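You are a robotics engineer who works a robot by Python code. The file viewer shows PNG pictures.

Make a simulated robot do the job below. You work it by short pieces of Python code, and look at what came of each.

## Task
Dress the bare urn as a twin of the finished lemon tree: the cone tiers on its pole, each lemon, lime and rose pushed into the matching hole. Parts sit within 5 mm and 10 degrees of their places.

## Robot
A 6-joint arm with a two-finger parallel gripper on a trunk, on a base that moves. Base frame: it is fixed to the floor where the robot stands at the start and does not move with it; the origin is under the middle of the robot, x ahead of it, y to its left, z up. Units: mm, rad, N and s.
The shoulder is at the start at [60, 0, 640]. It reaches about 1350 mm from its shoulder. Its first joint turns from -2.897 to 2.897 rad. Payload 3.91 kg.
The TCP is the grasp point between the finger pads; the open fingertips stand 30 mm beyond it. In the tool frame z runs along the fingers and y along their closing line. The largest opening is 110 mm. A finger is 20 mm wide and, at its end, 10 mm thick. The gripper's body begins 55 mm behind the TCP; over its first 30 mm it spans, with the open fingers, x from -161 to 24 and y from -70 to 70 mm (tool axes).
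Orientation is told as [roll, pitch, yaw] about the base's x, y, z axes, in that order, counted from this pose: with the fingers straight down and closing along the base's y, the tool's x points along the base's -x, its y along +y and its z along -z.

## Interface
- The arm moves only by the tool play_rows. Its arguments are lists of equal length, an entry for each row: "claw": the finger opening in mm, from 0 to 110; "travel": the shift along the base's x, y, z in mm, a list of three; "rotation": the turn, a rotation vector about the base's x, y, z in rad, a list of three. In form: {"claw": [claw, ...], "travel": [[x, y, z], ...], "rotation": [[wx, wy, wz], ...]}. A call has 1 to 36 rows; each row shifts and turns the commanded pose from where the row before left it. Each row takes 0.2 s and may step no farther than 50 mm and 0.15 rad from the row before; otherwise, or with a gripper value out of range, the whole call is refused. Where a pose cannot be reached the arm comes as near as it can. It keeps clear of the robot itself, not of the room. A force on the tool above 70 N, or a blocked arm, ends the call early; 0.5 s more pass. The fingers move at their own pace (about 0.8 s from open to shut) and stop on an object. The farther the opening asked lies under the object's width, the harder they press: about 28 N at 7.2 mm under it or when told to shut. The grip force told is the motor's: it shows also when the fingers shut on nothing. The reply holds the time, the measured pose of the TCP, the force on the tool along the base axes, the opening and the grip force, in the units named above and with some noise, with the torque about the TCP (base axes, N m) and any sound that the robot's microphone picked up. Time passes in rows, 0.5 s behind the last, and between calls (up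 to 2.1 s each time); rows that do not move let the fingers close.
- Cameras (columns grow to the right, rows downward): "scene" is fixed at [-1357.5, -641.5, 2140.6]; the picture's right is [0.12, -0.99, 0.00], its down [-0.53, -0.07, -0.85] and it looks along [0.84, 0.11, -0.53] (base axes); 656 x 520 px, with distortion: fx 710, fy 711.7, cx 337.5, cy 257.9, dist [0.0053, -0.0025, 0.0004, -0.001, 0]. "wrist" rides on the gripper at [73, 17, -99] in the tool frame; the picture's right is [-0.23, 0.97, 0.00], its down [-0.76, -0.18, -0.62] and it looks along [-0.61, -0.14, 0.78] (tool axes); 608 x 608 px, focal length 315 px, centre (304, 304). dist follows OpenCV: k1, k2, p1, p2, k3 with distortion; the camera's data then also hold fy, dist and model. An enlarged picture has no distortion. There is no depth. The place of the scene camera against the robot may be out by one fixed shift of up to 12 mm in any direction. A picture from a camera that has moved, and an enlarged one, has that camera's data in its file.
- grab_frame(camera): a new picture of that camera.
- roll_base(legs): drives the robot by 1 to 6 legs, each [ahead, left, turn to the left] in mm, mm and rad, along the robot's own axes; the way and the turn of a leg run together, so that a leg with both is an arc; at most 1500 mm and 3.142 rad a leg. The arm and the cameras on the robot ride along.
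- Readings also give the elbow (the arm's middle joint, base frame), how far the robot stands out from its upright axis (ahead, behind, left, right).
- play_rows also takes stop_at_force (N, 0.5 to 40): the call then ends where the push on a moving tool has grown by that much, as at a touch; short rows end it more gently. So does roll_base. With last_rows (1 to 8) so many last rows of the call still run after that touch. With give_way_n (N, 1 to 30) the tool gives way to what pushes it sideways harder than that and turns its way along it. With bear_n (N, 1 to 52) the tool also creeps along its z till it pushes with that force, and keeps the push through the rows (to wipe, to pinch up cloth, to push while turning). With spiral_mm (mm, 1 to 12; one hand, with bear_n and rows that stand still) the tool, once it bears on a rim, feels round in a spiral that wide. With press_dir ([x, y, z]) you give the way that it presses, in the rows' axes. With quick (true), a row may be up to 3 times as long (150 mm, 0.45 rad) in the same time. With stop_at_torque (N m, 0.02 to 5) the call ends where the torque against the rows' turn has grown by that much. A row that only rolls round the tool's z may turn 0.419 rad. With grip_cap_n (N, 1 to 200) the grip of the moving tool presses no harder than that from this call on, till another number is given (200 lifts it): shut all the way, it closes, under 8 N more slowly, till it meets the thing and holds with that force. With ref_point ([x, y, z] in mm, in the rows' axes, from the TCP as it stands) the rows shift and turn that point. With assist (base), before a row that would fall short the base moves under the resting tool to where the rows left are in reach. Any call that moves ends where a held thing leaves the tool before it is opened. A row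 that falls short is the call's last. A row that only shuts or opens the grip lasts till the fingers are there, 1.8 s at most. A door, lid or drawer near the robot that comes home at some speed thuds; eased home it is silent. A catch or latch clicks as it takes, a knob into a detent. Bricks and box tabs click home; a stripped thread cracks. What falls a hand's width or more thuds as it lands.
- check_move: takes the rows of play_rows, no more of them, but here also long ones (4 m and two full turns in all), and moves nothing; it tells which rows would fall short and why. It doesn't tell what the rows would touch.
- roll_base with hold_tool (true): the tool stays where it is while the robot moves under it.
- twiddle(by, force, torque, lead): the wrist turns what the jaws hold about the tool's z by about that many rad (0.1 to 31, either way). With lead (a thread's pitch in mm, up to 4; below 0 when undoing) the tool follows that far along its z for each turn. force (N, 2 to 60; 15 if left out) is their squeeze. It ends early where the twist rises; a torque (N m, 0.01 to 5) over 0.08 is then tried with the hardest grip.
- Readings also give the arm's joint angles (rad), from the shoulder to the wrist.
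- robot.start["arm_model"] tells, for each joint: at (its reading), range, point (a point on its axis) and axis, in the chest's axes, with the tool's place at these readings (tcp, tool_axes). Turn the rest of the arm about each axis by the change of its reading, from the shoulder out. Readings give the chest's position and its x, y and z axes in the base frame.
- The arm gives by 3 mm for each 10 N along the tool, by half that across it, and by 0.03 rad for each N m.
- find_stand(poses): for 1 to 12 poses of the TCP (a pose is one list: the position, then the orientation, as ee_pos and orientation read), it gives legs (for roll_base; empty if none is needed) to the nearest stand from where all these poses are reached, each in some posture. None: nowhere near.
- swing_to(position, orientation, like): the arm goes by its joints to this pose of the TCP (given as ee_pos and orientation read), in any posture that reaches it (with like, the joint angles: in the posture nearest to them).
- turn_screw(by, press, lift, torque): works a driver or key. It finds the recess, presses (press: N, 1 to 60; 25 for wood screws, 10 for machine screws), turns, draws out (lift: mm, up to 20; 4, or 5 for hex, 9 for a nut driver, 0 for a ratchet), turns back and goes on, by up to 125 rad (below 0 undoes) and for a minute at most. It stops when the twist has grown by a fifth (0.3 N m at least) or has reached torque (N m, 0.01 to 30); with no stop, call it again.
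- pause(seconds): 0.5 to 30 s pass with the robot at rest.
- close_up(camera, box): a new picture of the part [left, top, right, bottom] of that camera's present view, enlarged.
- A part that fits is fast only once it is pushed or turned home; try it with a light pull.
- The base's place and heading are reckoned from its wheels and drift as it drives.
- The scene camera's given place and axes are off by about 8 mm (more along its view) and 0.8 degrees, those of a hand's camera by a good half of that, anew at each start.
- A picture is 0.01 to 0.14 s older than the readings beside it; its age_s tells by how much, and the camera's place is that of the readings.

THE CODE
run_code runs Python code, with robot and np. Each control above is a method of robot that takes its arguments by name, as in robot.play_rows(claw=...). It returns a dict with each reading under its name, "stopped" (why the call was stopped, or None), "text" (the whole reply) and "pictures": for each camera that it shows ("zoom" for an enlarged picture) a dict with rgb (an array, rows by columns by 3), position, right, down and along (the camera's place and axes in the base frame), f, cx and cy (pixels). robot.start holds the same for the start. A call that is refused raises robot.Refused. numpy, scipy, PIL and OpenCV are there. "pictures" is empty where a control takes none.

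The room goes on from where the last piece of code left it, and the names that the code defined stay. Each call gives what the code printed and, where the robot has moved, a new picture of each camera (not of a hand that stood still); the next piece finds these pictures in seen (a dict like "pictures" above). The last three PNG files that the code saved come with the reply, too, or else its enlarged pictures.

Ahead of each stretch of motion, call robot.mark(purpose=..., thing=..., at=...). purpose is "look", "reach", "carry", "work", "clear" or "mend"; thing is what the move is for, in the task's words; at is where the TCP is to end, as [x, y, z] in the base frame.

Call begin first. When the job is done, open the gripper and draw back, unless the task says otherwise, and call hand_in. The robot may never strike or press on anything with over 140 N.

Request:
begin()

```text
The code runs in /workdir/runs/start0.
t: 0.0
ee_pos: [173.3, -523.2, 1046.2]
orientation: [0.001, 0.002, -0.001]
ft_force: [0.2, 0.3, -0.3]
moment: [0.01, 0.03, -0.03]
opening: 110.2
finger_force: 0.1
joint angles: [1.36, -0.103, 0.0, 1.724, 0.0, 1.52, -1.36]
elbow: [57.5, 16.3, 1236.0]
robot x, y, heading: [-0.1, 0.2, 0.006]
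stands out: [337.0, 305.0, 305.0, 593.0]
chest position: [60.6, -1.9, 639.5]
chest axes: [[1.0, 0.0, -0.0013], [0.0, 1.0, 0.0015], [0.0013, -0.0015, 1.0]]
at 0 s; pictures: scene, wrist
```

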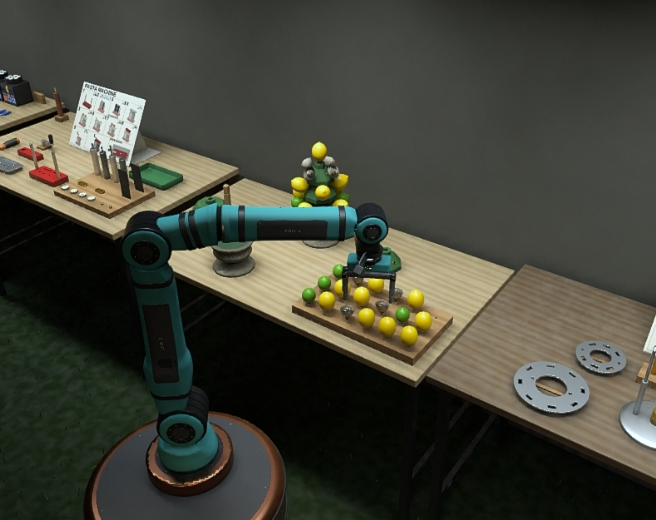

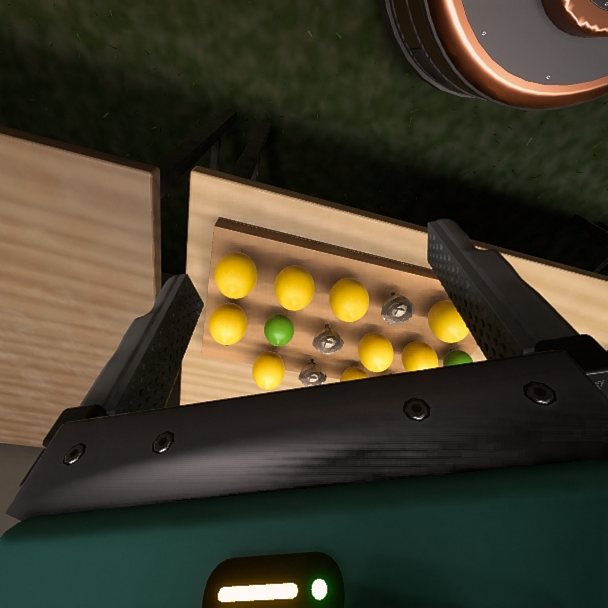

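```python
import numpy as np, cv2
from PIL import Image
print(robot.start.keys())
for k,v in robot.start.items():
    if k not in('pictures','text'): print(k,v)
for c,p in robot.start['pictures'].items():
    print(c,{k:v for k,v in p.items() if k!='rgb'})
a=robot.close_up(camera='scene',box=[170,120,470,380])
b=robot.close_up(camera='scene',box=[265,130,375,250])
c=robot.close_up(camera='scene',box=[280,240,460,370])
print(a['text'])
print({k:v for k,v in a['pictures']['zoom'].items() if k!='rgb'},a['pictures']['zoom']['rgb'].shape)
```

```text
dict_keys(['stopped', 'text', 't', 'ee_pos', 'orientation', 'ft_force', 'moment', 'opening', 'finger_force', 'joint angles', 'elbow', 'robot x, y, heading', 'stands out', 'chest position', 'chest axes', 'pictures', 'arm_model'])
stopped None
t 0.0
ee_pos [173.3, -523.2, 1046.2]
orientation [0.001, 0.002, -0.001]
ft_force [0.2, 0.3, -0.3]
moment [0.01, 0.03, -0.03]
opening 110.2
finger_force 0.1
joint angles [1.36, -0.103, 0.0, 1.724, 0.0, 1.52, -1.36]
elbow [57.5, 16.3, 1236.0]
robot x, y, heading [-0.1, 0.2, 0.006]
stands out [337.0, 305.0, 305.0, 593.0]
chest position [60.6, -1.9, 639.5]
chest axes [[1.0, 0.0, -0.0013], [0.0, 1.0, 0.0015], [0.0013, -0.0015, 1.0]]
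arm_model {'at': [1.35909, -0.10367, 0.0, 1.72508, 0.00017, 1.51948, -1.35909], 'range': [[-2.86234, 2.86234], [-1.46608, 2.05949], [0.0, 0.0], [0.03491, 2.56563], [-2.86234, 2.86234], [-2.00713, 2.00713], [-3.00197, 3.00197]], 'point': [[-0.6, 0.8, -149.4], [-0.8, 1.0, 0.6], [-4.9, 19.3, 177.5], [-4.8, 16.9, 595.0], [32.4, -156.3, 632.6], [110.5, -519.6, 614.4], [110.6, -519.8, 544.4]], 'axis': [[0.0013, -0.0015, -1.0], [0.9777, 0.2101, 0.0009], [0.0, 0.0, 0.0], [0.9777, 0.2101, 0.0009], [0.2099, -0.9765, -0.0489], [0.9777, 0.2101, 0.0011], [0.0016, -0.0021, -1.0]], 'slides': [False, False, False, False, False, False, False], 'tcp': [110.8, -520.1, 409.4], 'tool_axes': [[-1.0, 0.0001, -0.0016], [0.0001, 1.0, -0.0021], [0.0016, -0.0021, -1.0]]}
scene {'position': array([-1357.5,  -641.5,  2140.6]), 'right': array([ 0.1247, -0.9922,  0.    ]), 'down': array([-0.53  , -0.0666, -0.8454]), 'along': array([ 0.8388,  0.1054, -0.5341]), 'f': 710.0, 'cx': 337.5, 'cy': 257.9, 'fy': 711.7, 'dist': array([ 0.0053, -0.0025,  0.0004, -0.001 ,  0.    ]), 'model': 'radial', 'age_s': 0.08}
wrist {'position': array([  99.6, -507.5, 1144.5]), 'right': array([2.273e-01, 9.738e-01, 9.000e-04]), 'down': array([ 0.7631, -0.1787,  0.6211]), 'along': array([ 0.605 , -0.1405, -0.7838]), 'f': 315.1, 'cx': 304.0, 'cy': 304.0, 'age_s': 0.017}
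2.01 times; it has an f, cx and cy of its own
{'position': array([-1357.5,  -641.5,  2140.6]), 'right': array([ 0.1247, -0.9922,  0.    ]), 'down': array([-0.53  , -0.0666, -0.8454]), 'along': array([ 0.8388,  0.1054, -0.5341]), 'f': 1426.0, 'cx': 362.8, 'cy': 276.3, 'age_s': 0.08} (521, 656, 3)
at 0 s; pictures: 002_zoom.png, 003_zoom.png, 004_zoom.png
```

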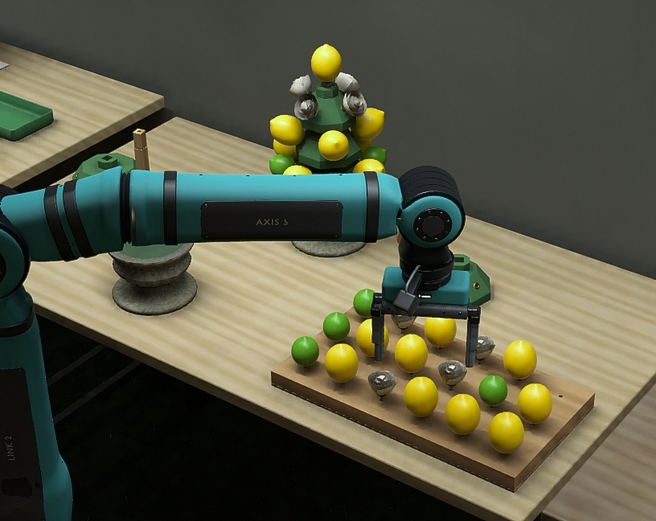

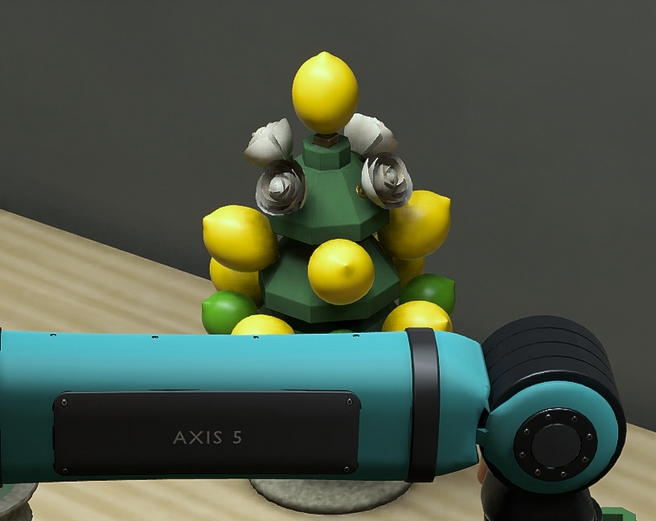

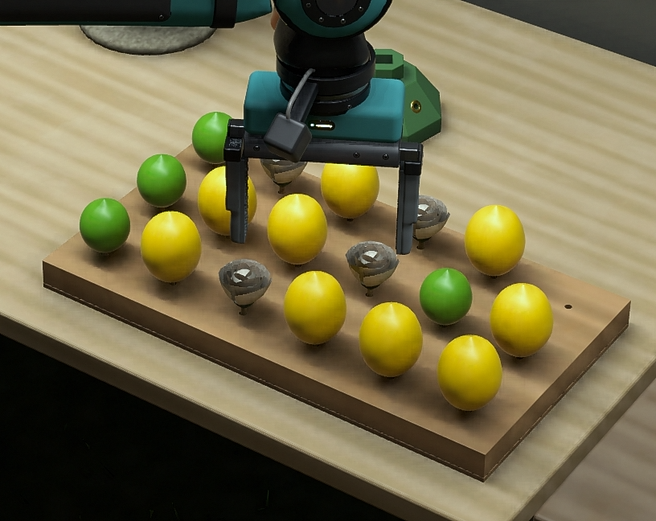

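```python
a=robot.close_up(camera='scene',box=[175,170,285,290])
b=robot.close_up(camera='scene',box=[340,220,450,310])
c=robot.close_up(camera='scene',box=[100,150,560,450])
```

```text
at 0 s; pictures: 005_zoom.png, 006_zoom.png, 007_zoom.png
```

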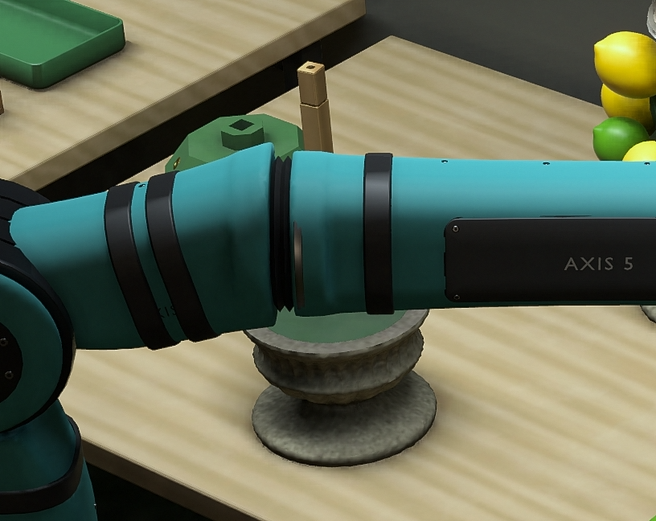

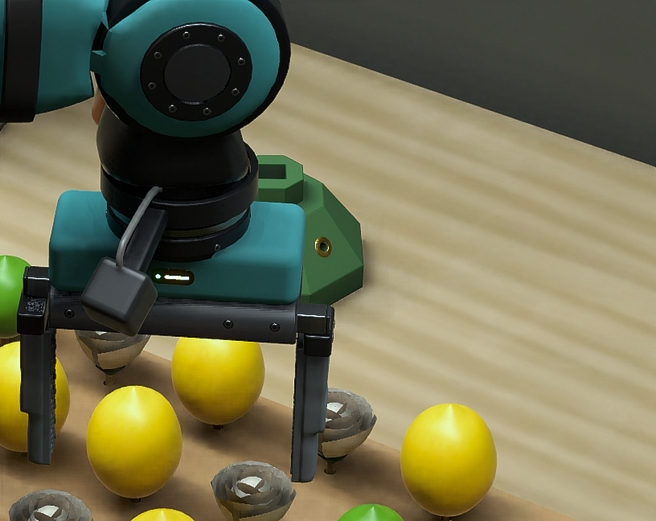

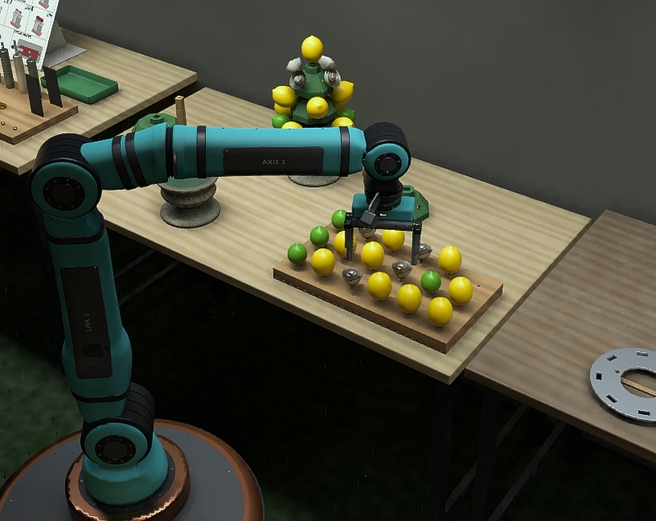

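```python
from scipy.spatial.transform import Rotation as Rot
from scipy.optimize import least_squares
np.set_printoptions(precision=1,suppress=True,linewidth=160)
def ray(p,u,v):
    if 'dist' in p and p.get('dist') is not None:
        K=np.array([[p['f'],0,p['cx']],[0,p.get('fy',p['f']),p['cy']],[0,0,1]])
        x,y=cv2.undistortPoints(np.array([[[u,v]]],float),K,np.array(p['dist']))[0,0]
    else:
        x,y=(u-p['cx'])/p['f'],(v-p['cy'])/p.get('fy',p['f'])
    d=np.array(p['along'])+x*np.array(p['right'])+y*np.array(p['down'])
    return np.array(p['position'],float),d/np.linalg.norm(d)
def proj(p,X):
    X=np.atleast_2d(X)-np.array(p['position'])
    z=X@np.array(p['along']);x=X@np.array(p['right'])/z;y=X@np.array(p['down'])/z
    if p.get('dist') is not None:
        k1,k2,p1,p2,k3=p['dist'];r2=x*x+y*y;s=1+k1*r2+k2*r2**2+k3*r2**3
        x,y=x*s+2*p1*x*y+p2*(r2+2*x*x),y*s+p1*(r2+2*y*y)+2*p2*x*y
    return np.stack([p['cx']+p['f']*x,p['cy']+p.get('fy',p['f'])*y],-1).squeeze()
def onz(p,u,v,z):
    o,d=ray(p,u,v);return o+d*(z-o[2])/d[2]
def tri(obs):
    A=np.zeros((3,3));b=np.zeros(3);rs=[]
    for p,u,v in obs:
        o,d=ray(p,u,v);M=np.eye(3)-np.outer(d,d);A+=M;b+=M@o;rs.append((o,M))
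    X=np.linalg.solve(A,b);return X,[round(float(np.linalg.norm(M@(X-o))),1) for o,M in rs]
S0=robot.start['pictures']['scene'];W0=robot.start['pictures']['wrist']
print('table corner',tri([(S0,416,386),(W0,191,168)]))
print('tray corner top',tri([(S0,411,357),(W0,218,217)]))
for s,w in [((409,335.5),(235,275)),((387,326),(294,288)),((366.5,317.5),(349,300)),((423,321),(228,324)),((402.5,314),(278,330)),((415.5,298),(268,371)),((361.5,296),(376,352))]:
    print(tri([(S0,*s),(W0,*w)]))
```

```text
table corner (array([ 175.4, -669.4,  747.1]), [6.0, 6.0])
tray corner top (array([ 222.7, -645.1,  807.9]), [11.9, 11.9])
(array([ 282.6, -638.7,  838.5]), [9.0, 9.0])
(array([ 304.4, -572.7,  852.8]), [7.7, 7.7])
(array([ 317. , -512.2,  872.3]), [5.2, 5.2])
(array([ 361.4, -678.8,  832.2]), [10.2, 10.2])
(array([ 381.7, -614.8,  838.1]), [10.5, 10.5])
(array([ 469.4, -653.7,  834.6]), [12.3, 12.3])
(array([ 331.6, -495.5,  938.6]), [4.4, 4.4])
at 0 s; pictures: none, as the robot has not moved
```

```python
for z in (730,750,770):
    print(z)
    for n,uv in dict(urnbase=(233.5,266.5),modelbase=(320.5,240),smalltier=(385,262),tcorner=(416,386),tback=(514,270),tbackL=(245,176.5),trayFL=(292.5,318.5),trayFR=(411,364.5),trayBR=(453,325)).items():
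        print('  ',n,onz(S0,*uv,z))
print(proj(S0,[173.3,-523.2,1046.2]), proj(S0,[[173.3,-523.2-60,1016.2],[173.3,-523.2+60,1016.2]]))
print(robot.start['text'])
```

```text
730
   urnbase [752.4   6.  730. ]
   modelbase [ 978.1 -281.6  730. ]
   smalltier [ 851.7 -540.4  730. ]
   tcorner [ 199. -675.  730.]
   tback [  856.5 -1008.    730. ]
   tbackL [1490.5  139.6  730. ]
   trayFL [ 471.4 -263.1  730. ]
   trayFR [ 291.4 -657.1  730. ]
   trayBR [ 502.  -784.7  730. ]
750
   urnbase [722.5  -3.2 750. ]
   modelbase [ 945.  -286.7  750. ]
   smalltier [ 820.3 -541.8  750. ]
   tcorner [ 177.  -674.6  750. ]
   tback [  825.1 -1002.8   750. ]
   tbackL [1450.1  128.5  750. ]
   trayFL [ 445.5 -268.4  750. ]
   trayFR [ 268.1 -656.9  750. ]
   trayBR [ 475.6 -782.7  750. ]
770
   urnbase [692.6 -12.4 770. ]
   modelbase [ 911.9 -291.8  770. ]
   smalltier [ 789.  -543.3  770. ]
   tcorner [ 154.9 -674.1  770. ]
   tback [ 793.7 -997.6  770. ]
   tbackL [1409.7  117.4  770. ]
   trayFL [ 419.5 -273.8  770. ]
   trayFR [ 244.7 -656.7  770. ]
   trayBR [ 449.3 -780.7  770. ]
[365.2 298. ] [[387.5 308.9]
 [342.7 305.5]]
t: 0.0
ee_pos: [173.3, -523.2, 1046.2]
orientation: [0.001, 0.002, -0.001]
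ft_force: [0.2, 0.3, -0.3]
moment: [0.01, 0.03, -0.03]
opening: 110.2
finger_force: 0.1
joint angles: [1.36, -0.103, 0.0, 1.724, 0.0, 1.52, -1.36]
elbow: [57.5, 16.3, 1236.0]
robot x, y, heading: [-0.1, 0.2, 0.006]
stands out: [337.0, 305.0, 305.0, 593.0]
chest position: [60.6, -1.9, 639.5]
chest axes: [[1.0, 0.0, -0.0013], [0.0, 1.0, 0.0015], [0.0013, -0.0015, 1.0]]
at 0 s; pictures: none, as the robot has not moved
```

```python
AM=robot.start['arm_model']
Q0=np.array(AM['at']);PT=np.array(AM['point']);AX=np.array(AM['axis']);RG=np.array(AM['range'])
TA=np.array(AM['tool_axes']).T
RD=np.diag([-1.,1,-1])
def R_of(o): return Rot.from_euler('xyz',o).as_matrix()@RD
def o_of(R): return Rot.from_matrix(R@RD).as_euler('xyz')
IDX=[0,1,3,4,5,6]
def fk(q,chest=(np.array([60.6,-1.9,639.5]),np.eye(3)),full=False):
    R=np.eye(3);t=np.zeros(3);pts=[]
    for i in IDX:
        a=AX[i]/np.linalg.norm(AX[i]);Ri=Rot.from_rotvec(a*(q[i]-Q0[i])).as_matrix()
        pts.append(R@PT[i]+t)
        t=R@(PT[i]-Ri@PT[i])+t;R=R@Ri
    cp,cR=chest
    p=cR@(R@np.array(AM['tcp'])+t)+cp
    if full: return p,cR@R@TA,[cR@x+cp for x in pts]
    return p,cR@R@TA
print(fk(robot.start['joint angles'],full=True))
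def height_on(p,u,v,xy):
    o,d=ray(p,u,v);s=((np.array(xy)-o[:2])@d[:2])/(d[:2]@d[:2]);return o+s*d
print('model top',height_on(S0,319,142,(945,-287)))
print('pole top',height_on(S0,226.3,185.5,(722,-3)))
print('tier collar',onz(S0,210.1,199.5,830))
for X in [(600,-200,1250),(600,-200,1460),(620,-50,1250),(620,-50,1460)]: print(X,proj(S0,X))
```

```text
(array([ 171. , -522.5, 1049.1]), array([[-1.,  0.,  0.],
       [ 0.,  1., -0.],
       [-0., -0., -1.]]), [array([ 60. ,  -1.1, 490.1]), array([ 59.8,  -0.9, 640.1]), array([  55.9,   14.6, 1234.5]), array([  92.9, -158.6, 1272.2]), array([ 170.7, -522. , 1254.1]), array([ 170.8, -522.2, 1184.1])])
model top [ 944.9 -286.7 1150.5]
pole top [ 722.4   -4.4 1073.2]
tier collar [1067.5  172.8  830. ]
(600, -200, 1250) [273.8 154.6]
(600, -200, 1460) [270.3  87.4]
(620, -50, 1250) [227.4 149.5]
(620, -50, 1460) [221.5  83. ]
at 0 s; pictures: none, as the robot has not moved
```

```python
import pickle
from scipy.spatial.transform import Slerp
class St: pass
st=St();st.p=np.array(robot.start['ee_pos'],float);st.R=R_of([0,0,0]);st.claw=110.;st.last=robot.start
LOG=[]
def rv(Ra,Rb): return Rot.from_matrix(Rb@Ra.T).as_rotvec()
def show(r):
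    print('t',r['t'],'stop',r['stopped'],'pos',r['ee_pos'],'ori',r['orientation'],'F',r['ft_force'],'M',r['moment'],'open',r['opening'],'grip',r['finger_force'],'q',r['joint angles'])
def play(poses,claws,**kw):
    p,R=st.p,st.R;T=[];W=[]
    for (p2,R2) in poses:
        T.append([float(x) for x in p2-p]);W.append([float(x) for x in rv(R,R2)]);p,R=p2,R2
    r=robot.play_rows(claw=[float(c) for c in claws],travel=T,rotation=W,**kw)
    st.last=r;st.claw=float(claws[-1]);LOG.append(r)
    if r['stopped']:
        st.p=np.array(r['ee_pos'],float);st.R=R_of(r['orientation'])
    else: st.p,st.R=np.array(p,float),R
    return r
def line(p1,R1,p0=None,R0=None,step=45,astep=0.13,ease=True):
    p0=st.p if p0 is None else p0;R0=st.R if R0 is None else R0
    p1=np.array(p1,float);w=rv(R0,R1)
    L=max(np.linalg.norm(p1-p0)/step,np.linalg.norm(w)/astep)
    if ease:
        n=int(np.ceil(L))+2
        v=np.ones(n);v[0]=v[-1]=0.35
        if n>4: v[1]=v[-2]=0.75
        while v.sum()<L: v=np.insert(v,len(v)//2,1.)
        s=np.cumsum(v)/v.sum()
    else:
        n=max(1,int(np.ceil(L)));s=np.arange(1,n+1)/n
    return [(p0+(p1-p0)*x,Rot.from_rotvec(w*x).as_matrix()@R0) for x in s]
robot.mark(purpose='look',thing='urn, cone tiers and finished lemon tree',at=[600,-60,1280])
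P=line([600,-60,1280],R_of([0,-0.25,0]))
r=play(P,[110]*len(P));show(r)
```

```text
t 4.6 stop None pos [600.1, -59.8, 1281.5] ori [0.001, -0.246, -0.003] F [-0.5, -0.4, 0.1] M [-0.02, -0.01, -0.01] open 110.2 grip 0.0 q [0.12, -0.079, 0.0, 1.267, 0.031, 1.707, -0.108]
at 5 s; pictures: scene, wrist
```

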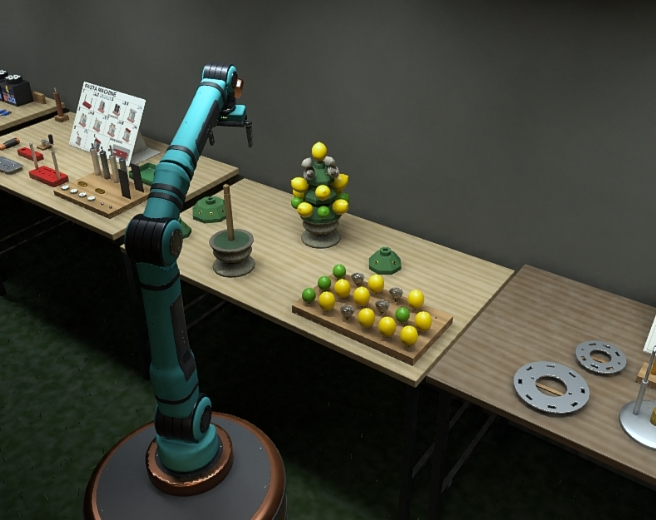

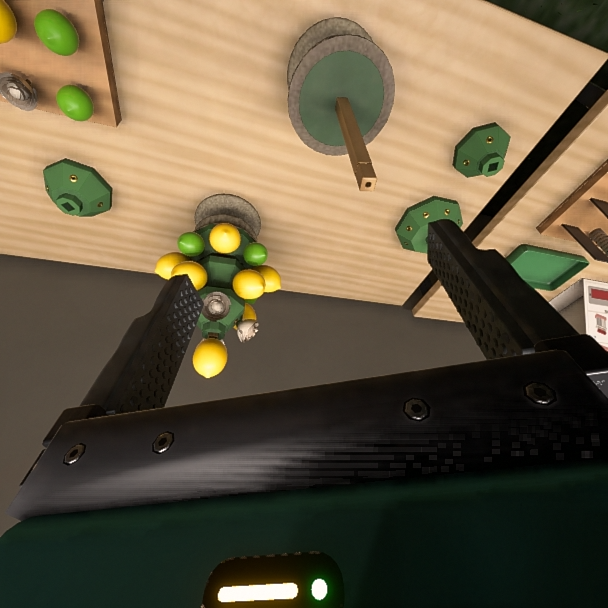

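```python
def zoom(cam,box): return robot.close_up(camera=cam,box=[float(b) for b in box])['pictures']['zoom']
def zc(cam,u,v,h): 
    if cam=='scene': return zoom(cam,[u-h*656/520,v-h,u+h*656/520,v+h])
    return zoom(cam,[u-h,v-h,u+h,v+h])
S1=seen['scene'];W1=seen['wrist']
Z={}
Z['s_model']=zc('scene',320,195,58)
Z['s_urn']=zc('scene',220,230,52)
Z['w_model']=zc('wrist',220,290,100)
```

```text
at 5 s; pictures: 010_zoom.png, 011_zoom.png, 012_zoom.png
```

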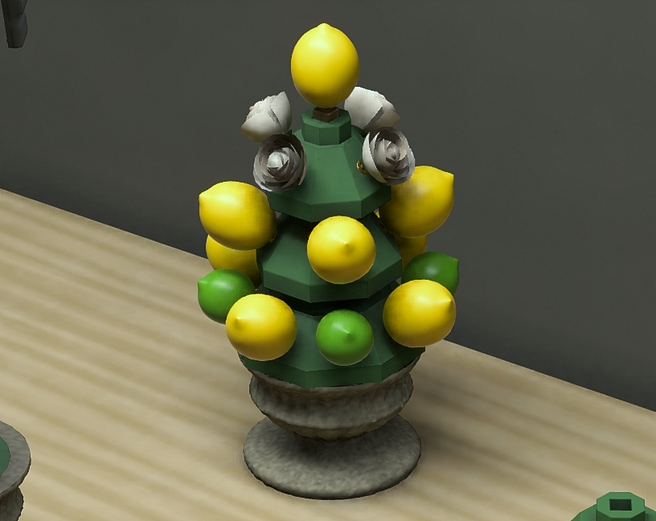

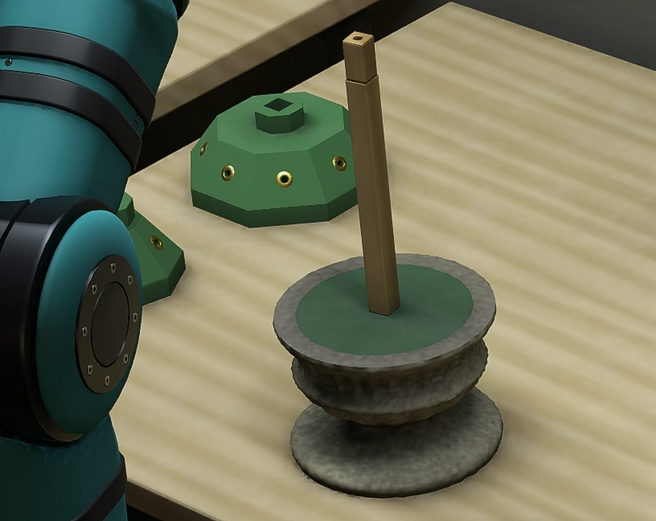

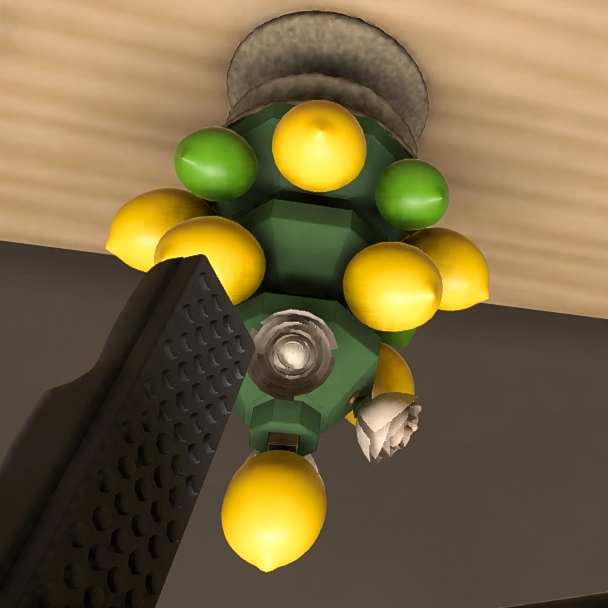

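```python
Z['w_urn']=zc('wrist',345,105,95)
Z['w_t12']=zc('wrist',455,188,75)
Z['w_t3']=zc('wrist',78,188,52)
```

```text
at 5 s; pictures: 013_zoom.png, 014_zoom.png, 015_zoom.png
```

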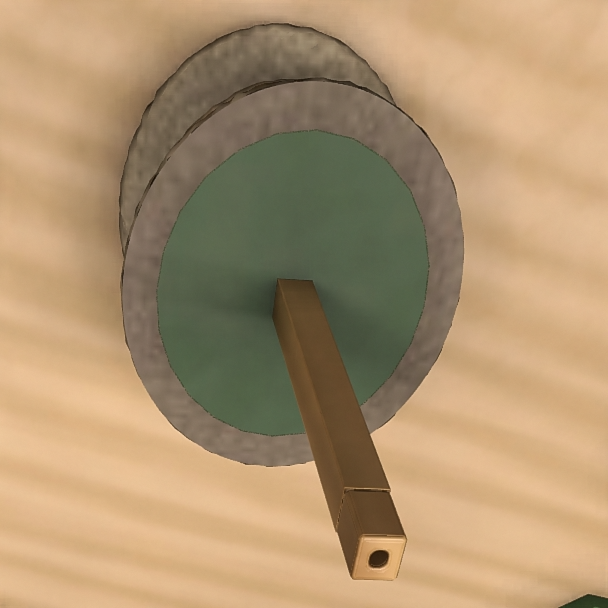

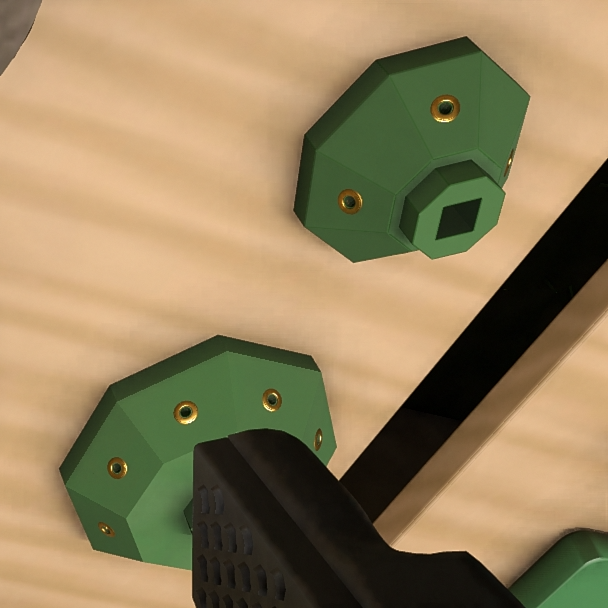

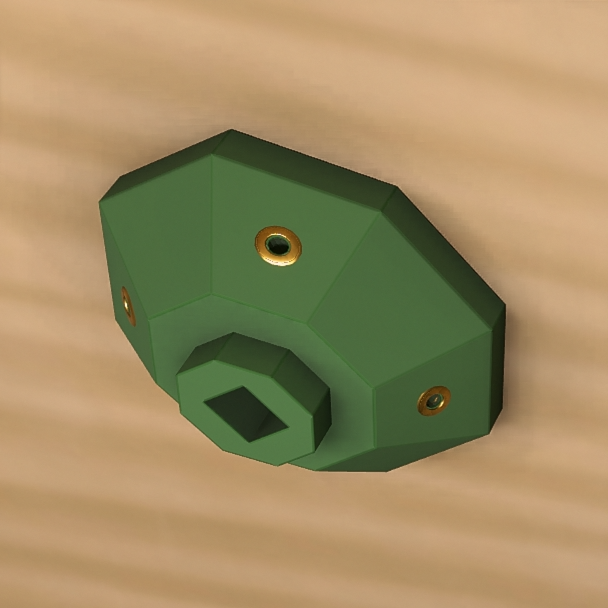

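```python
np.set_printoptions(precision=4,suppress=True,linewidth=160)
for k in ['w_model','w_urn','w_t12','w_t3']:
    p=Z[k];print(k,p['position'],p['along'],p['right'],p['f'],p['cx'],p['cy'])
print(W1['position'],W1['along'])
r=robot.grab_frame(camera='wrist');print(r.keys());print(r['text'])
Z['s_t3']=zc('scene',385,262,43)
Z['s_t1']=zc('scene',205,210,43)
Z['s_tray']=zc('scene',372,312,66)
```

```text
w_model [ 505.4  -41.3 1358.1] [ 0.7799 -0.1434 -0.6093] [0.2242 0.9729 0.058 ] 958.0 559.4 346.6
w_urn [ 505.4  -41.3 1358.1] [ 0.7799 -0.1434 -0.6093] [0.2242 0.9729 0.058 ] 1008.5 172.8 940.8
w_t12 [ 505.4  -41.3 1358.1] [ 0.7799 -0.1434 -0.6093] [0.2242 0.9729 0.058 ] 1277.4 -308.1 774.2
w_t3 [ 505.4  -41.3 1358.1] [ 0.7799 -0.1434 -0.6093] [0.2242 0.9729 0.058 ] 1842.4 1625.2 982.2
[ 505.4  -41.3 1358.1] [ 0.7799 -0.1434 -0.6093]
dict_keys(['stopped', 'text', 'taken', 'pictures'])
taken
at 5 s; pictures: 017_zoom.png, 018_zoom.png, 019_zoom.png
```

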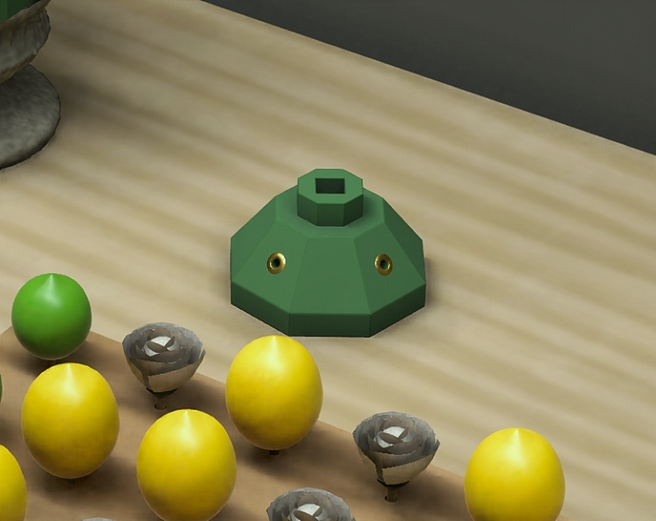

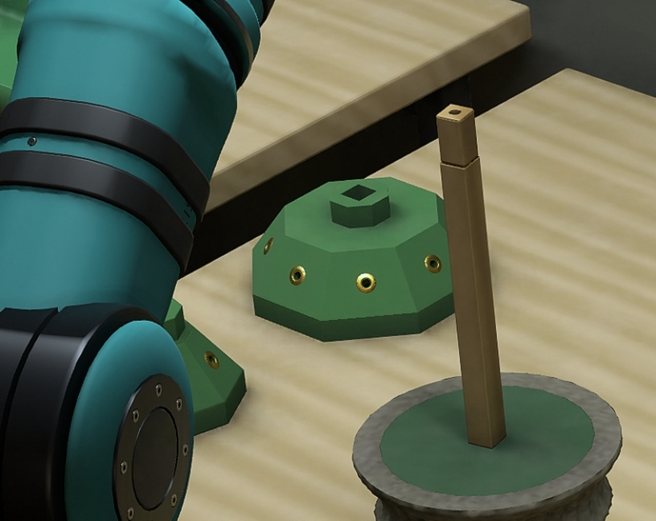

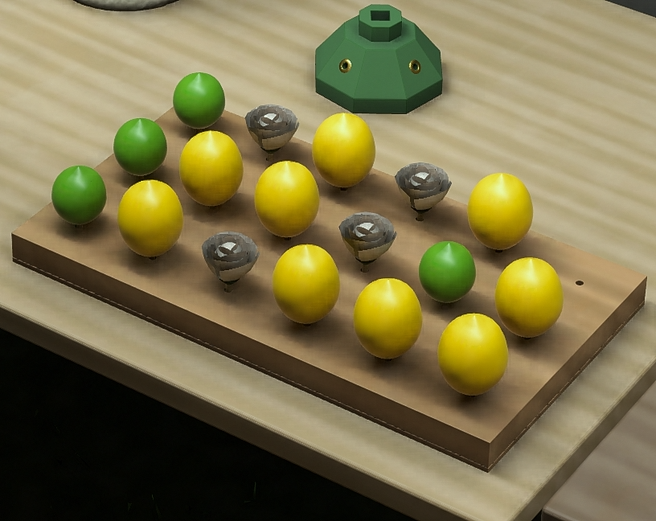

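```python
np.set_printoptions(precision=1,suppress=True,linewidth=160)
CAL={'scene':np.zeros(6),'wrist':np.zeros(6)}
def kind(p): return 'scene' if p['position'][0]<-1000 else 'wrist'
def cor(p,c=None):
    c=CAL[kind(p)] if c is None else c
    M=np.stack([p['right'],p['down'],p['along']],1).astype(float)
    U,_,Vt=np.linalg.svd(M);M=U@Vt
    q=dict(p);q['position']=np.array(p['position'])+M@c[:3];M2=M@Rot.from_rotvec(c[3:6]).as_matrix()
    q['right'],q['down'],q['along']=M2.T
    return q
OBS={
 'poletop':[(Z['s_t1'],455.5,112),(Z['w_urn'],379,558.5)],
 'mid_g138':[(Z['s_t3'],276,263),(Z['w_t3'],278,245)],
 'mid_g228':[(Z['s_t3'],383.5,264),(Z['w_t3'],128,305)],
 'mid_top':[(Z['s_t3'],330.3,186),(Z['w_t3'],246,414)],
 'big_g1':[(Z['s_t1'],366,283),(Z['w_t12'],186,412)],
 'big_g2':[(Z['s_t1'],432.5,263.5),(Z['w_t12'],117.5,468)],
 'big_g3':[(Z['s_t1'],297.5,275),(Z['w_t12'],272,399.5)],
 'small_g':[(Z['s_t1'],211.5,359.5),(Z['w_t12'],350,201.5)],
 'm_toptip':[(Z['s_model'],324.5,24),(Z['w_model'],267.5,571)],
 'm_lem':[(Z['s_model'],261,327),(Z['w_model'],319.5,146)],
 'm_lime':[(Z['s_model'],345,337.5),(Z['w_model'],216,163)],
 'tcorner':[(S0,416,386),(W0,191,168)],
 'traycorner':[(Z['s_tray'],489,443),(W0,216,224)],
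 'l1':[(Z['s_tray'],473,354),(W0,235,275)],
 'l2':[(Z['s_tray'],388,318),(W0,294,288)],
 'l3':[(Z['s_tray'],306,284),(W0,349,300)],
 'l4':[(Z['s_tray'],529,297),(W0,228,324)],
 'li':[(Z['s_tray'],447,272),(W0,278,330)],
 'l5':[(Z['s_tray'],500,211),(W0,268,371)],
 'l6':[(Z['s_tray'],287,199),(W0,376,352)],
 'li2':[(Z['s_tray'],199,100),(W1,74.5,102.5)],
 'li3':[(Z['s_tray'],140,147),(W1,57,32)],
}
for k,o in OBS.items(): print(k,*tri(o))
```

```text
poletop [ 688.5   -8.8 1089.3] [5.2, 5.2]
mid_g138 [ 735.9 -509.9  790.9] [9.3, 9.3]
mid_g228 [ 741.8 -572.1  790.9] [9.6, 9.6]
mid_top [ 770.2 -538.3  824. ] [9.4, 9.4]
big_g1 [970.2 144.3 820.8] [2.9, 2.9]
big_g2 [998.4 109.4 821.5] [3.9, 3.9]
big_g3 [972.  188.1 822.8] [1.6, 1.6]
small_g [874.2 214.  814.2] [0.5, 0.5]
m_toptip [ 939.2 -286.9 1142.5] [9.2, 9.2]
m_lem [ 845.2 -241.8  923.2] [9.0, 9.0]
m_lime [ 847.  -309.3  916.1] [9.7, 9.7]
tcorner [ 175.4 -669.4  747.1] [6.0, 6.0]
traycorner [ 233.8 -653.2  795. ] [9.6, 9.6]
l1 [ 283.  -638.7  837.3] [8.5, 8.5]
l2 [ 307.7 -573.6  847.9] [7.6, 7.6]
l3 [ 320.4 -512.1  867.9] [5.0, 5.0]
l4 [ 362.4 -679.4  830.6] [10.0, 10.0]
li [ 384.4 -615.1  833.7] [9.2, 9.2]
l5 [ 474.9 -655.5  827.5] [10.4, 10.4]
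l6 [ 338.6 -495.2  932.4] [4.6, 4.6]
li2 [ 623.1 -392.2  820.2] [8.5, 8.5]
li3 [ 549.4 -351.5  819.1] [8.1, 8.1]
at 5 s; pictures: none, as the robot has not moved
```

```python
Z['s_grip1']=zc('scene',232,110,48)
Z['w_fL']=zc('wrist',175,300,60)
Z['w_fR']=zc('wrist',455,250,60)
```

```text
at 5 s; pictures: 020_zoom.png, 021_zoom.png, 022_zoom.png
```

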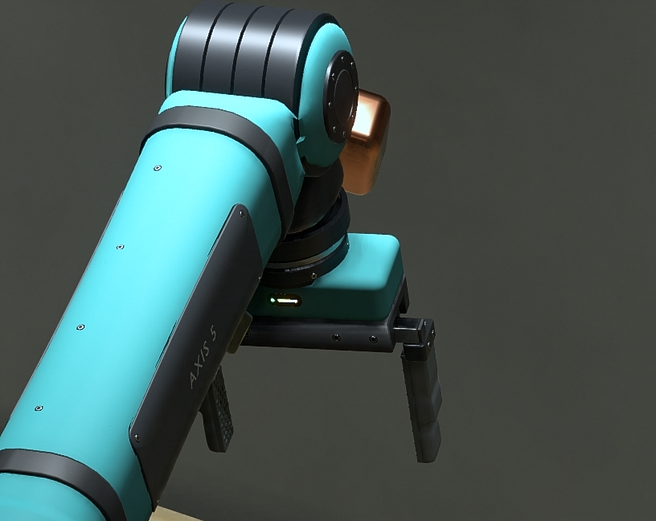

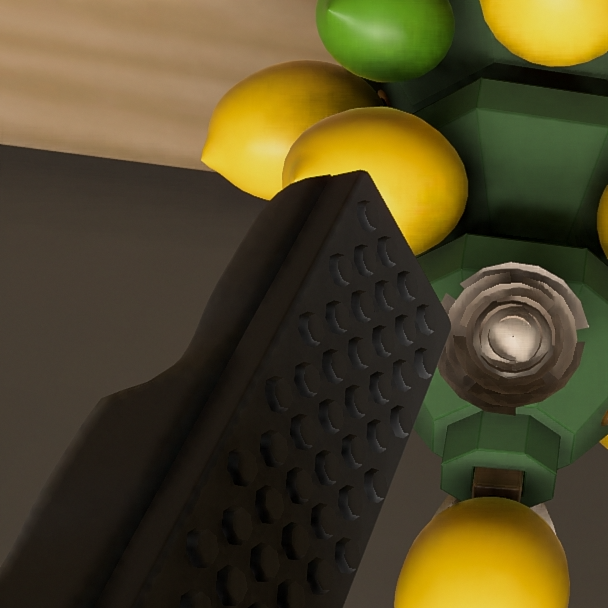

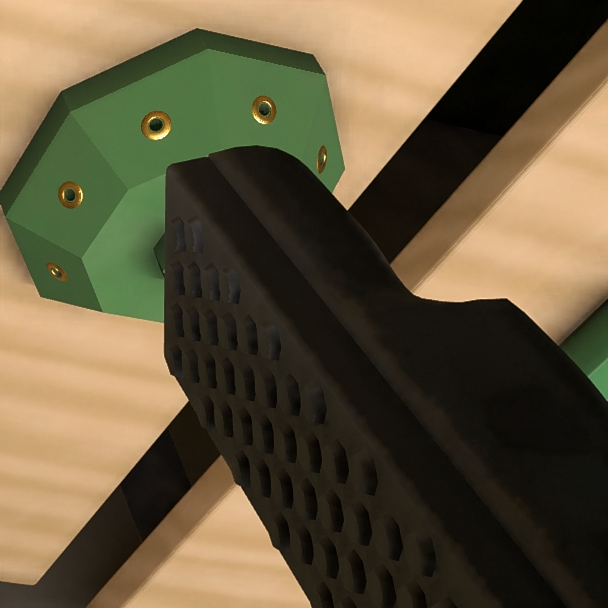

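```python
r1=st.last;p1=np.array(r1['ee_pos']);R1=R_of(r1['orientation'])
# nominal hand-eye
Mw=np.stack([W1['right'],W1['down'],W1['along']],1)
np.set_printoptions(precision=4)
print(R1.T@(W1['position']-p1));print((R1.T@Mw).T)
R00=R_of(robot.start['orientation']);print(R00.T@(W0['position']-robot.start['ee_pos']));print((R00.T@np.stack([W0['right'],W0['down'],W0['along']],1)).T)
np.set_printoptions(precision=1)
for k,sy in (('w_fL',-1),('w_fR',1)):
    for sx in (1,-1): print(k,proj(Z[k],p1+R1@np.array([10*sx,55.1*sy,30])))
for sy in (-1,1): print(proj(Z['s_grip1'],p1+R1@np.array([0,60*sy,30])))
```

```text
[ 73.2483  18.3132 -97.351 ]
[[-0.2287  0.9736 -0.0014]
 [-0.7599 -0.1794 -0.6247]
 [-0.6085 -0.1418  0.7808]]
[ 73.9121  15.7244 -98.1367]
[[-0.2263  0.974  -0.0004]
 [-0.762  -0.1773 -0.6228]
 [-0.6067 -0.1407  0.7824]]
w_fL [342.1 127.1]
w_fL [434.3 293.2]
w_fR [141.7 119.2]
w_fR [141.5 325.2]
[417.  484.9]
[210.8 473.8]
at 5 s; pictures: none, as the robot has not moved
```

```python
np.set_printoptions(precision=4)
for i in range(2):
    r=robot.pause(seconds=0.5);g=robot.grab_frame(camera='wrist')['pictures']['wrist']
    print(r['ee_pos'],r['orientation'],r['joint angles'],r['chest position'],r['chest axes'],r['robot x, y, heading'],g['position'],g['along'],g['right'])
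    ch=(np.array(r['chest position']),np.array(r['chest axes']).T)
    pf,Rf=fk(r['joint angles'],ch);print('fk',pf,o_of(Rf))
np.set_printoptions(precision=1)
```

```text
[599.6, -58.4, 1281.7] [0.001, -0.246, -0.003] [0.119, -0.079, 0.0, 1.267, 0.031, 1.707, -0.108] [62.1, 1.1, 639.3] [[1.0, 0.0, -0.0025], [0.0, 1.0, 0.0002], [0.0025, -0.0002, 1.0]] [-0.1, 0.2, 0.006] [ 505.4  -42.  1357.6] [ 0.7791 -0.1418 -0.6107] [0.2228 0.9731 0.0583]
fk [ 598.6702  -54.8866 1282.4671] [ 0.001  -0.2471 -0.003 ]
[599.6, -58.4, 1281.7] [0.001, -0.246, -0.003] [0.119, -0.079, 0.0, 1.267, 0.031, 1.707, -0.108] [62.1, 1.1, 639.3] [[1.0, 0.0, -0.0025], [0.0, 1.0, 0.0002], [0.0025, -0.0002, 1.0]] [-0.1, 0.2, 0.006] [ 505.4  -42.  1357.6] [ 0.7791 -0.1418 -0.6107] [0.2228 0.9731 0.0583]
fk [ 598.6702  -54.8866 1282.4671] [ 0.001  -0.2471 -0.003 ]
at 6 s; pictures: scene, wrist
```

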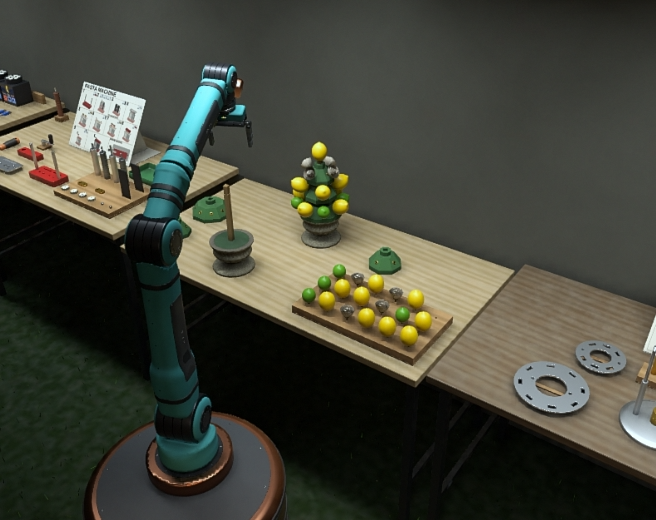

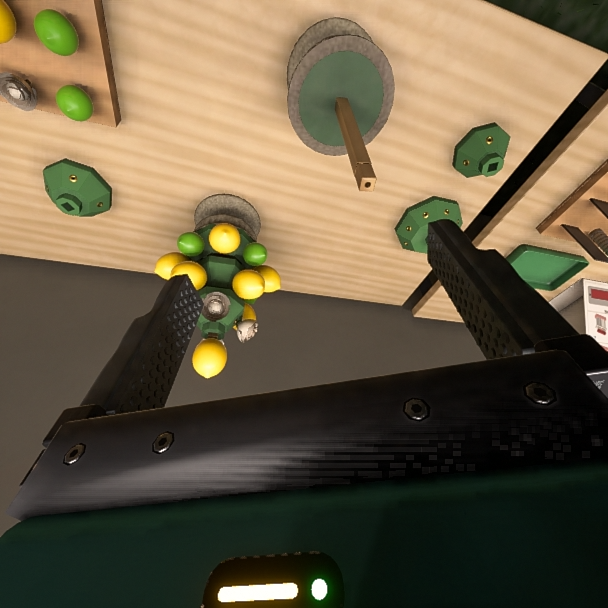

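```python
def Tm(p,R):
    T=np.eye(4);T[:3,:3]=R;T[:3,3]=p;return T
def dT(v): return Tm(v[:3],Rot.from_rotvec(v[3:6]).as_matrix())
def logT(T): return np.r_[T[:3,3],Rot.from_matrix(T[:3,:3]).as_rotvec()]
inv=np.linalg.inv
def camT(p):
    M=np.stack([p['right'],p['down'],p['along']],1).astype(float);U,_,Vt=np.linalg.svd(M);return Tm(p['position'],U@Vt)
def eeT(r): return Tm(r['ee_pos'],R_of(r['orientation']))
PAIRS=[(robot.start,W0),(LOG[0],W1),(r,g)]
def he_nom():
    Ts=[inv(eeT(a))@camT(b) for a,b in PAIRS];T0=Ts[0]
    return T0@dT(np.mean([logT(inv(T0)@T) for T in Ts],0))
HEN=he_nom();HEN[:3,3]=[73.2,17,-98.7]
print(HEN.round(4))
STN={}   # name -> dict(T=tcp estimate, d=correction)
def station(name,pairs):
    Ts=[]
    for a,b in pairs: Ts+=[eeT(a),camT(b)@inv(HEN)]
    T0=Ts[0];STN[name]=dict(T=T0@dT(np.mean([logT(inv(T0)@T) for T in Ts],0)),d=np.zeros(6))
station('0',PAIRS[:1]);station('1',PAIRS[1:3])
W0['stn']='0';W1['stn']='1'
for k in Z:
    if k[0]=='w': Z[k]['stn']='1'
CAL={'scene':np.zeros(6),'wrist':np.zeros(6)}
TS0=camT(S0)
def tcpT(n): return STN[n]['T']@dT(STN[n]['d'])
def cor(p):
    T=TS0@dT(CAL['scene']) if 'stn' not in p else tcpT(p['stn'])@HEN@dT(CAL['wrist'])
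    q={k:v for k,v in p.items() if k!='rgb'};q['position']=T[:3,3];q['right'],q['down'],q['along']=T[:3,:3].T
    return q
def ctri(o): return tri([(cor(p),u,v) for p,u,v in o])
# points fixed to the tool: (picture, station, tool xyz, u, v, sigma mm)
TOOLOBS=[(Z['w_fL'],'1',[10,-55.1,30],366,168,0.7),(Z['w_fL'],'1',[-10,-55.1,30],451,322,0.7),
         (Z['w_fR'],'1',[10,55.1,30],165,165,0.7),(Z['w_fR'],'1',[-10,55.1,30],164,360,0.7),
         (Z['s_grip1'],'1',[0,-60,30],428,459,1.5),(Z['s_grip1'],'1',[0,60,30],219,448,1.5),
         (S0,'0',[0,-60,30],391.1,302,2.),(S0,'0',[0,60,30],345.6,299,2.)]
SIG={}
PTS={}
def ba(verbose=True,extra=None):
    names=list(OBS);sn=list(STN)
    x0=np.r_[CAL['scene'],CAL['wrist'],np.concatenate([STN[s]['d'] for s in sn]),np.concatenate([ctri(OBS[n])[0] for n in names])]
    def unpack(x):
        CAL['scene']=x[:6];CAL['wrist']=x[6:12]
        for i,s in enumerate(sn): STN[s]['d']=x[12+6*i:18+6*i]
        for i,n in enumerate(names): PTS[n]=x[12+6*len(sn)+3*i:][:3]
    def res(x):
        unpack(x);cache={}
        def C(p):
            if id(p) not in cache: cache[id(p)]=cor(p)
            return cache[id(p)]
        out=[x[:6]/np.array([10,10,12,.012,.012,.012]),x[6:12]/np.array([4,4,5,.007,.007,.007])]
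        for s in sn: out.append(STN[s]['d']/np.array([.6,.6,.6,.0012,.0012,.0012])/STN[s].get('k',1))
        for n in names:
            for p,u,v in OBS[n]: out.append((proj(C(p),PTS[n])-[u,v])/SIG.get(n,1.5))
        for p,s,X,u,v,sg in TOOLOBS:
            q=C(p);Xw=(tcpT(s)@np.r_[X,1])[:3];d=np.linalg.norm(Xw-q['position'])
            out.append((proj(q,Xw)-[u,v])*d/q['f']/sg)
        if extra: out.append(extra())
        return np.concatenate(out)
    s=least_squares(res,x0,loss='soft_l1',f_scale=2,x_scale='jac');unpack(s.x)
    if verbose:
        cov=np.linalg.inv(s.jac.T@s.jac);sd=np.sqrt(np.diag(cov))
        sc=np.array([1,1,1,1000,1000,1000])
        print('scene',CAL['scene']*sc,sd[:6]*sc);print('wrist',CAL['wrist']*sc,sd[6:12]*sc)
        for k in sn: print(' stn',k,STN[k]['d']*sc)
        for i,n in enumerate(names): print(n,PTS[n],'sd',sd[12+6*len(sn)+3*i:][:3],'res',[np.round(proj(cor(p),PTS[n])-[u,v],1).tolist() for p,u,v in OBS[n]])
        for p,s_,X,u,v,sg in TOOLOBS: print('tool',np.round(proj(cor(p),(tcpT(s_)@np.r_[X,1])[:3])-[u,v],1),end=' ')
del OBS['traycorner'],OBS['l6']
ba()
```

```text
[[ -0.2  -0.8  -0.6  73.2]
 [  1.   -0.2  -0.1  17. ]
 [ -0.   -0.6   0.8 -98.7]
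 [  0.    0.    0.    1. ]]
scene [-3.9  0.7 -6.1 -8.4 -2.   6.3] [7.6 7.8 7.  3.8 3.8 2.6]
wrist [-1.8 -4.9  0.5 -4.7  5.6  3.5] [0.8 0.8 0.8 4.8 4.2 2.7]
 stn 0 [-0.1  0.  -0.1 -0.  -0.   0. ]
 stn 1 [ 0.1 -0.   0.1 -0.2 -0.2  0. ]
poletop [ 699.7   -0.4 1064.3] sd [2.1 1.2 2.2] res [[-1.0, 0.2], [-0.5, 0.2]]
mid_g138 [ 735.7 -507.9  772.4] sd [2.9 2.5 2.6] res [[0.2, -0.2], [0.1, -0.1]]
mid_g228 [ 741.3 -570.1  772.6] sd [3.  2.7 2.8] res [[-0.0, 0.0], [-0.0, 0.0]]
mid_top [ 769.8 -536.3  806.3] sd [2.9 2.6 2.7] res [[0.2, -0.3], [0.1, -0.2]]
big_g1 [1009.   166.5  774.3] sd [7.  3.5 5.3] res [[-0.1, -0.0], [-0.1, 0.0]]
big_g2 [1039.8  130.   774.1] sd [7.4 3.4 5.5] res [[0.2, -0.0], [0.1, -0.1]]
big_g3 [1012.3  213.3  775.4] sd [7.2 3.8 5.5] res [[-0.1, -0.0], [-0.1, 0.0]]
small_g [899.3 235.7 775.4] sd [5.1 3.3 4.3] res [[0.7, 0.2], [0.5, 0.0]]
m_toptip [ 930.8 -282.9 1133.1] sd [2.8 1.9 2.3] res [[-0.0, 0.2], [0.0, 0.1]]
m_lem [ 848.4 -238.6  904.5] sd [2.9 2.1 2.7] res [[-0.1, 0.1], [-0.1, 0.1]]
m_lime [ 848.4 -306.4  898.6] sd [2.8 2.3 2.6] res [[-0.4, 0.6], [-0.2, 0.5]]
tcorner [ 175.9 -668.7  723.7] sd [2.9 3.3 7. ] res [[0.7, -0.3], [0.2, -0.2]]
l1 [ 287.6 -637.6  814.2] sd [4.  2.  4.5] res [[-0.1, 0.1], [-0.1, 0.1]]
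l2 [ 323.8 -571.5  814.1] sd [5.7 1.8 5.8] res [[-0.1, 0.0], [-0.1, 0.1]]
l3 [ 360.3 -505.5  813. ] sd [8.4 1.8 7.8] res [[0.0, -0.0], [0.0, -0.0]]
l4 [ 364.3 -677.7  812.4] sd [5.3 2.4 5. ] res [[-0.1, 0.2], [-0.1, 0.4]]
li [ 395.2 -613.5  807.8] sd [7.5 2.1 6.7] res [[0.1, -0.1], [0.1, -0.1]]
l5 [ 472.5 -652.1  814.1] sd [8.8 2.4 7. ] res [[0.0, -0.0], [0.0, -0.1]]
li2 [ 621.8 -389.8  802.1] sd [3.1 2.2 2.7] res [[-0.0, 0.0], [-0.0, 0.1]]
li3 [ 547.1 -348.9  801.1] sd [2.8 2.1 2.4] res [[-0.1, 0.0], [-0.1, 0.1]]
tool [-1.3 -4.3] tool [4.  4.6] tool [-0.  -5.6] tool [-1.9  0.8] tool [-0.7 -2.2] tool [ 2.5 -1.1] tool [-0.5  0.3] tool [0.4 0.2]
at 6 s; pictures: none, as the robot has not moved
```

```python
M={'blem_c':((261,327),(319.5,146)),'blem_t':((241,324),(321,128)),'blime_c':((345,337.5),(216,163)),'blime_t':((348,331),(186,161)),
'mlem_c':((238,216),(392.5,286)),'mlem_t':((201,200),(437,293)),'rose_t':((277,160),(292,354)),'top_c':((324.5,66),(274,509)),'top_t':((324.5,23),(267.5,571)),
'blime2_c':((226,296),(412,194)),'blime2_t':((199,289),(443,198)),'blem2_c':((420,313),(160,230)),'blem2_t':((441,307),(106,248))}
MP={}
for k,(a,b) in M.items():
    X,e=ctri([(Z['s_model'],*a),(Z['w_model'],*b)]);MP[k]=X
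    d=X[:2]-[930.8,-282.9];print(k,X,e,'r %.1f az %.1f'%(np.hypot(*d),np.degrees(np.arctan2(d[1],d[0]))))
for k in ['blem','blime','mlem','blime2','blem2','top']:
    d=MP[k+'_t']-MP[k+'_c'];print(k,'len %.1f el %.1f az %.1f'%(np.linalg.norm(d),np.degrees(np.arctan2(d[2],np.hypot(*d[:2]))),np.degrees(np.arctan2(d[1],d[0]))))
# gripper mask in wrist view
GM=np.zeros((608,608),np.uint8)
cv2.fillPoly(GM,[np.array([(0,520),(60,412),(80,405),(135,320),(170,276),(187,273),(204,304),(170,403),(485,360),(428,262),(428,221),(450,219),(475,249),(497,252),(560,337),(608,345),(608,608),(0,608)])],1)
def wcam(p,R):
    T=Tm(p,R)@HEN@dT(CAL['wrist']);return dict(position=T[:3,3],right=T[:3,0],down=T[:3,1],along=T[:3,2],f=315.1,cx=304,cy=304)
def vis(p,R,pts):
    c=wcam(p,R)
    for k,X in pts.items():
        u,v=proj(c,X);ok=0<=u<608 and 0<=v<608 and not GM[int(v),int(u)]
        print('   ',k,int(u),int(v),'ok' if ok else 'HIDDEN','d',int(np.linalg.norm(c['position']-X)))
KP=dict(pole=[700,0,1064],urn=[700,0,840],big=[1070,192,800],small=[935,240,800],mid=[770,-536,806],mtop=[931,-283,1100],mlow=[931,-283,900])
for p,o in [((750,100,1170),(0,0,-1.1)),((740,60,1170),(0,0,-1.2)),((760,110,1150),(0,0,-1.3)),((700,-50,1170),(0,0,1.0))]:
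    print(p,o);vis(np.array(p,float),R_of(o),KP)
```

```text
blem_c [ 848.4 -238.6  904.5] [0.1, 0.1] r 93.5 az 151.7
blem_t [ 825.8 -226.4  918.7] [0.4, 0.4] r 119.2 az 151.7
blime_c [ 848.5 -306.5  898.7] [0.5, 0.5] r 85.6 az -164.0
blime_t [ 829.2 -312.   915.8] [0.2, 0.2] r 105.7 az -164.0
mlem_c [ 907.7 -212.2  972.5] [0.3, 0.3] r 74.4 az 108.1
mlem_t [ 905.1 -183.1  987. ] [0.1, 0.1] r 103.1 az 104.5
rose_t [ 871.1 -251.6 1041.6] [1.0, 1.0] r 67.4 az 152.3
top_c [ 928.5 -282.5 1098.2] [0.3, 0.3] r 2.3 az 170.0
top_t [ 930.8 -282.9 1133.6] [0.5, 0.5] r 0.0 az 47.9
blime2_c [ 903.4 -200.5  901. ] [0.0, 0.0] r 86.8 az 108.4
blime2_t [ 904.9 -179.3  907. ] [1.8, 1.8] r 106.8 az 104.1
blem2_c [ 883.8 -363.2  905.8] [0.0, 0.0] r 93.0 az -120.3
blem2_t [ 867.1 -384.3  925.7] [4.1, 4.1] r 119.7 az -122.1
blem len 29.3 el 28.9 az 151.7
blime len 26.4 el 40.4 az -164.0
mlem len 32.6 el 26.4 az 95.1
blime2 len 22.1 el 15.9 az 86.1
blem2 len 33.5 el 36.5 az -128.5
top len 35.4 el 86.2 az -9.1
(750, 100, 1170) (0, 0, -1.1)
    pole 216 305 ok d 268
    urn 250 203 ok d 461
    big 560 116 ok d 576
    small 491 35 ok d 512
    mid 250 406 HIDDEN d 848
    mtop 364 505 HIDDEN d 527
    mlow 347 386 HIDDEN d 620
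(740, 60, 1170) (0, 0, -1.2)
    pole 241 273 ok d 245
    urn 266 179 ok d 447
    big 603 44 ok d 580
    small 518 -41 HIDDEN d 519
    mid 281 399 HIDDEN d 816
    mtop 412 490 HIDDEN d 495
    mlow 381 369 ok d 593
(760, 110, 1150) (0, 0, -1.3)
    pole 225 342 ok d 267
    urn 255 224 ok d 450
    big 580 61 ok d 545
    small 479 -5 HIDDEN d 483
    mid 296 418 HIDDEN d 847
    mtop 421 517 HIDDEN d 523
    mlow 388 389 HIDDEN d 610
(700, -50, 1170) (0, 0, 1.0)
    pole 353 251 ok d 234
    urn 330 164 ok d 441
    big 264 353 ok d 697
    small 324 332 ok d 648
    mid -258 -329 HIDDEN d 641
    mtop -275 236 HIDDEN d 374
    mlow -6 149 HIDDEN d 496
at 6 s; pictures: none, as the robot has not moved
```

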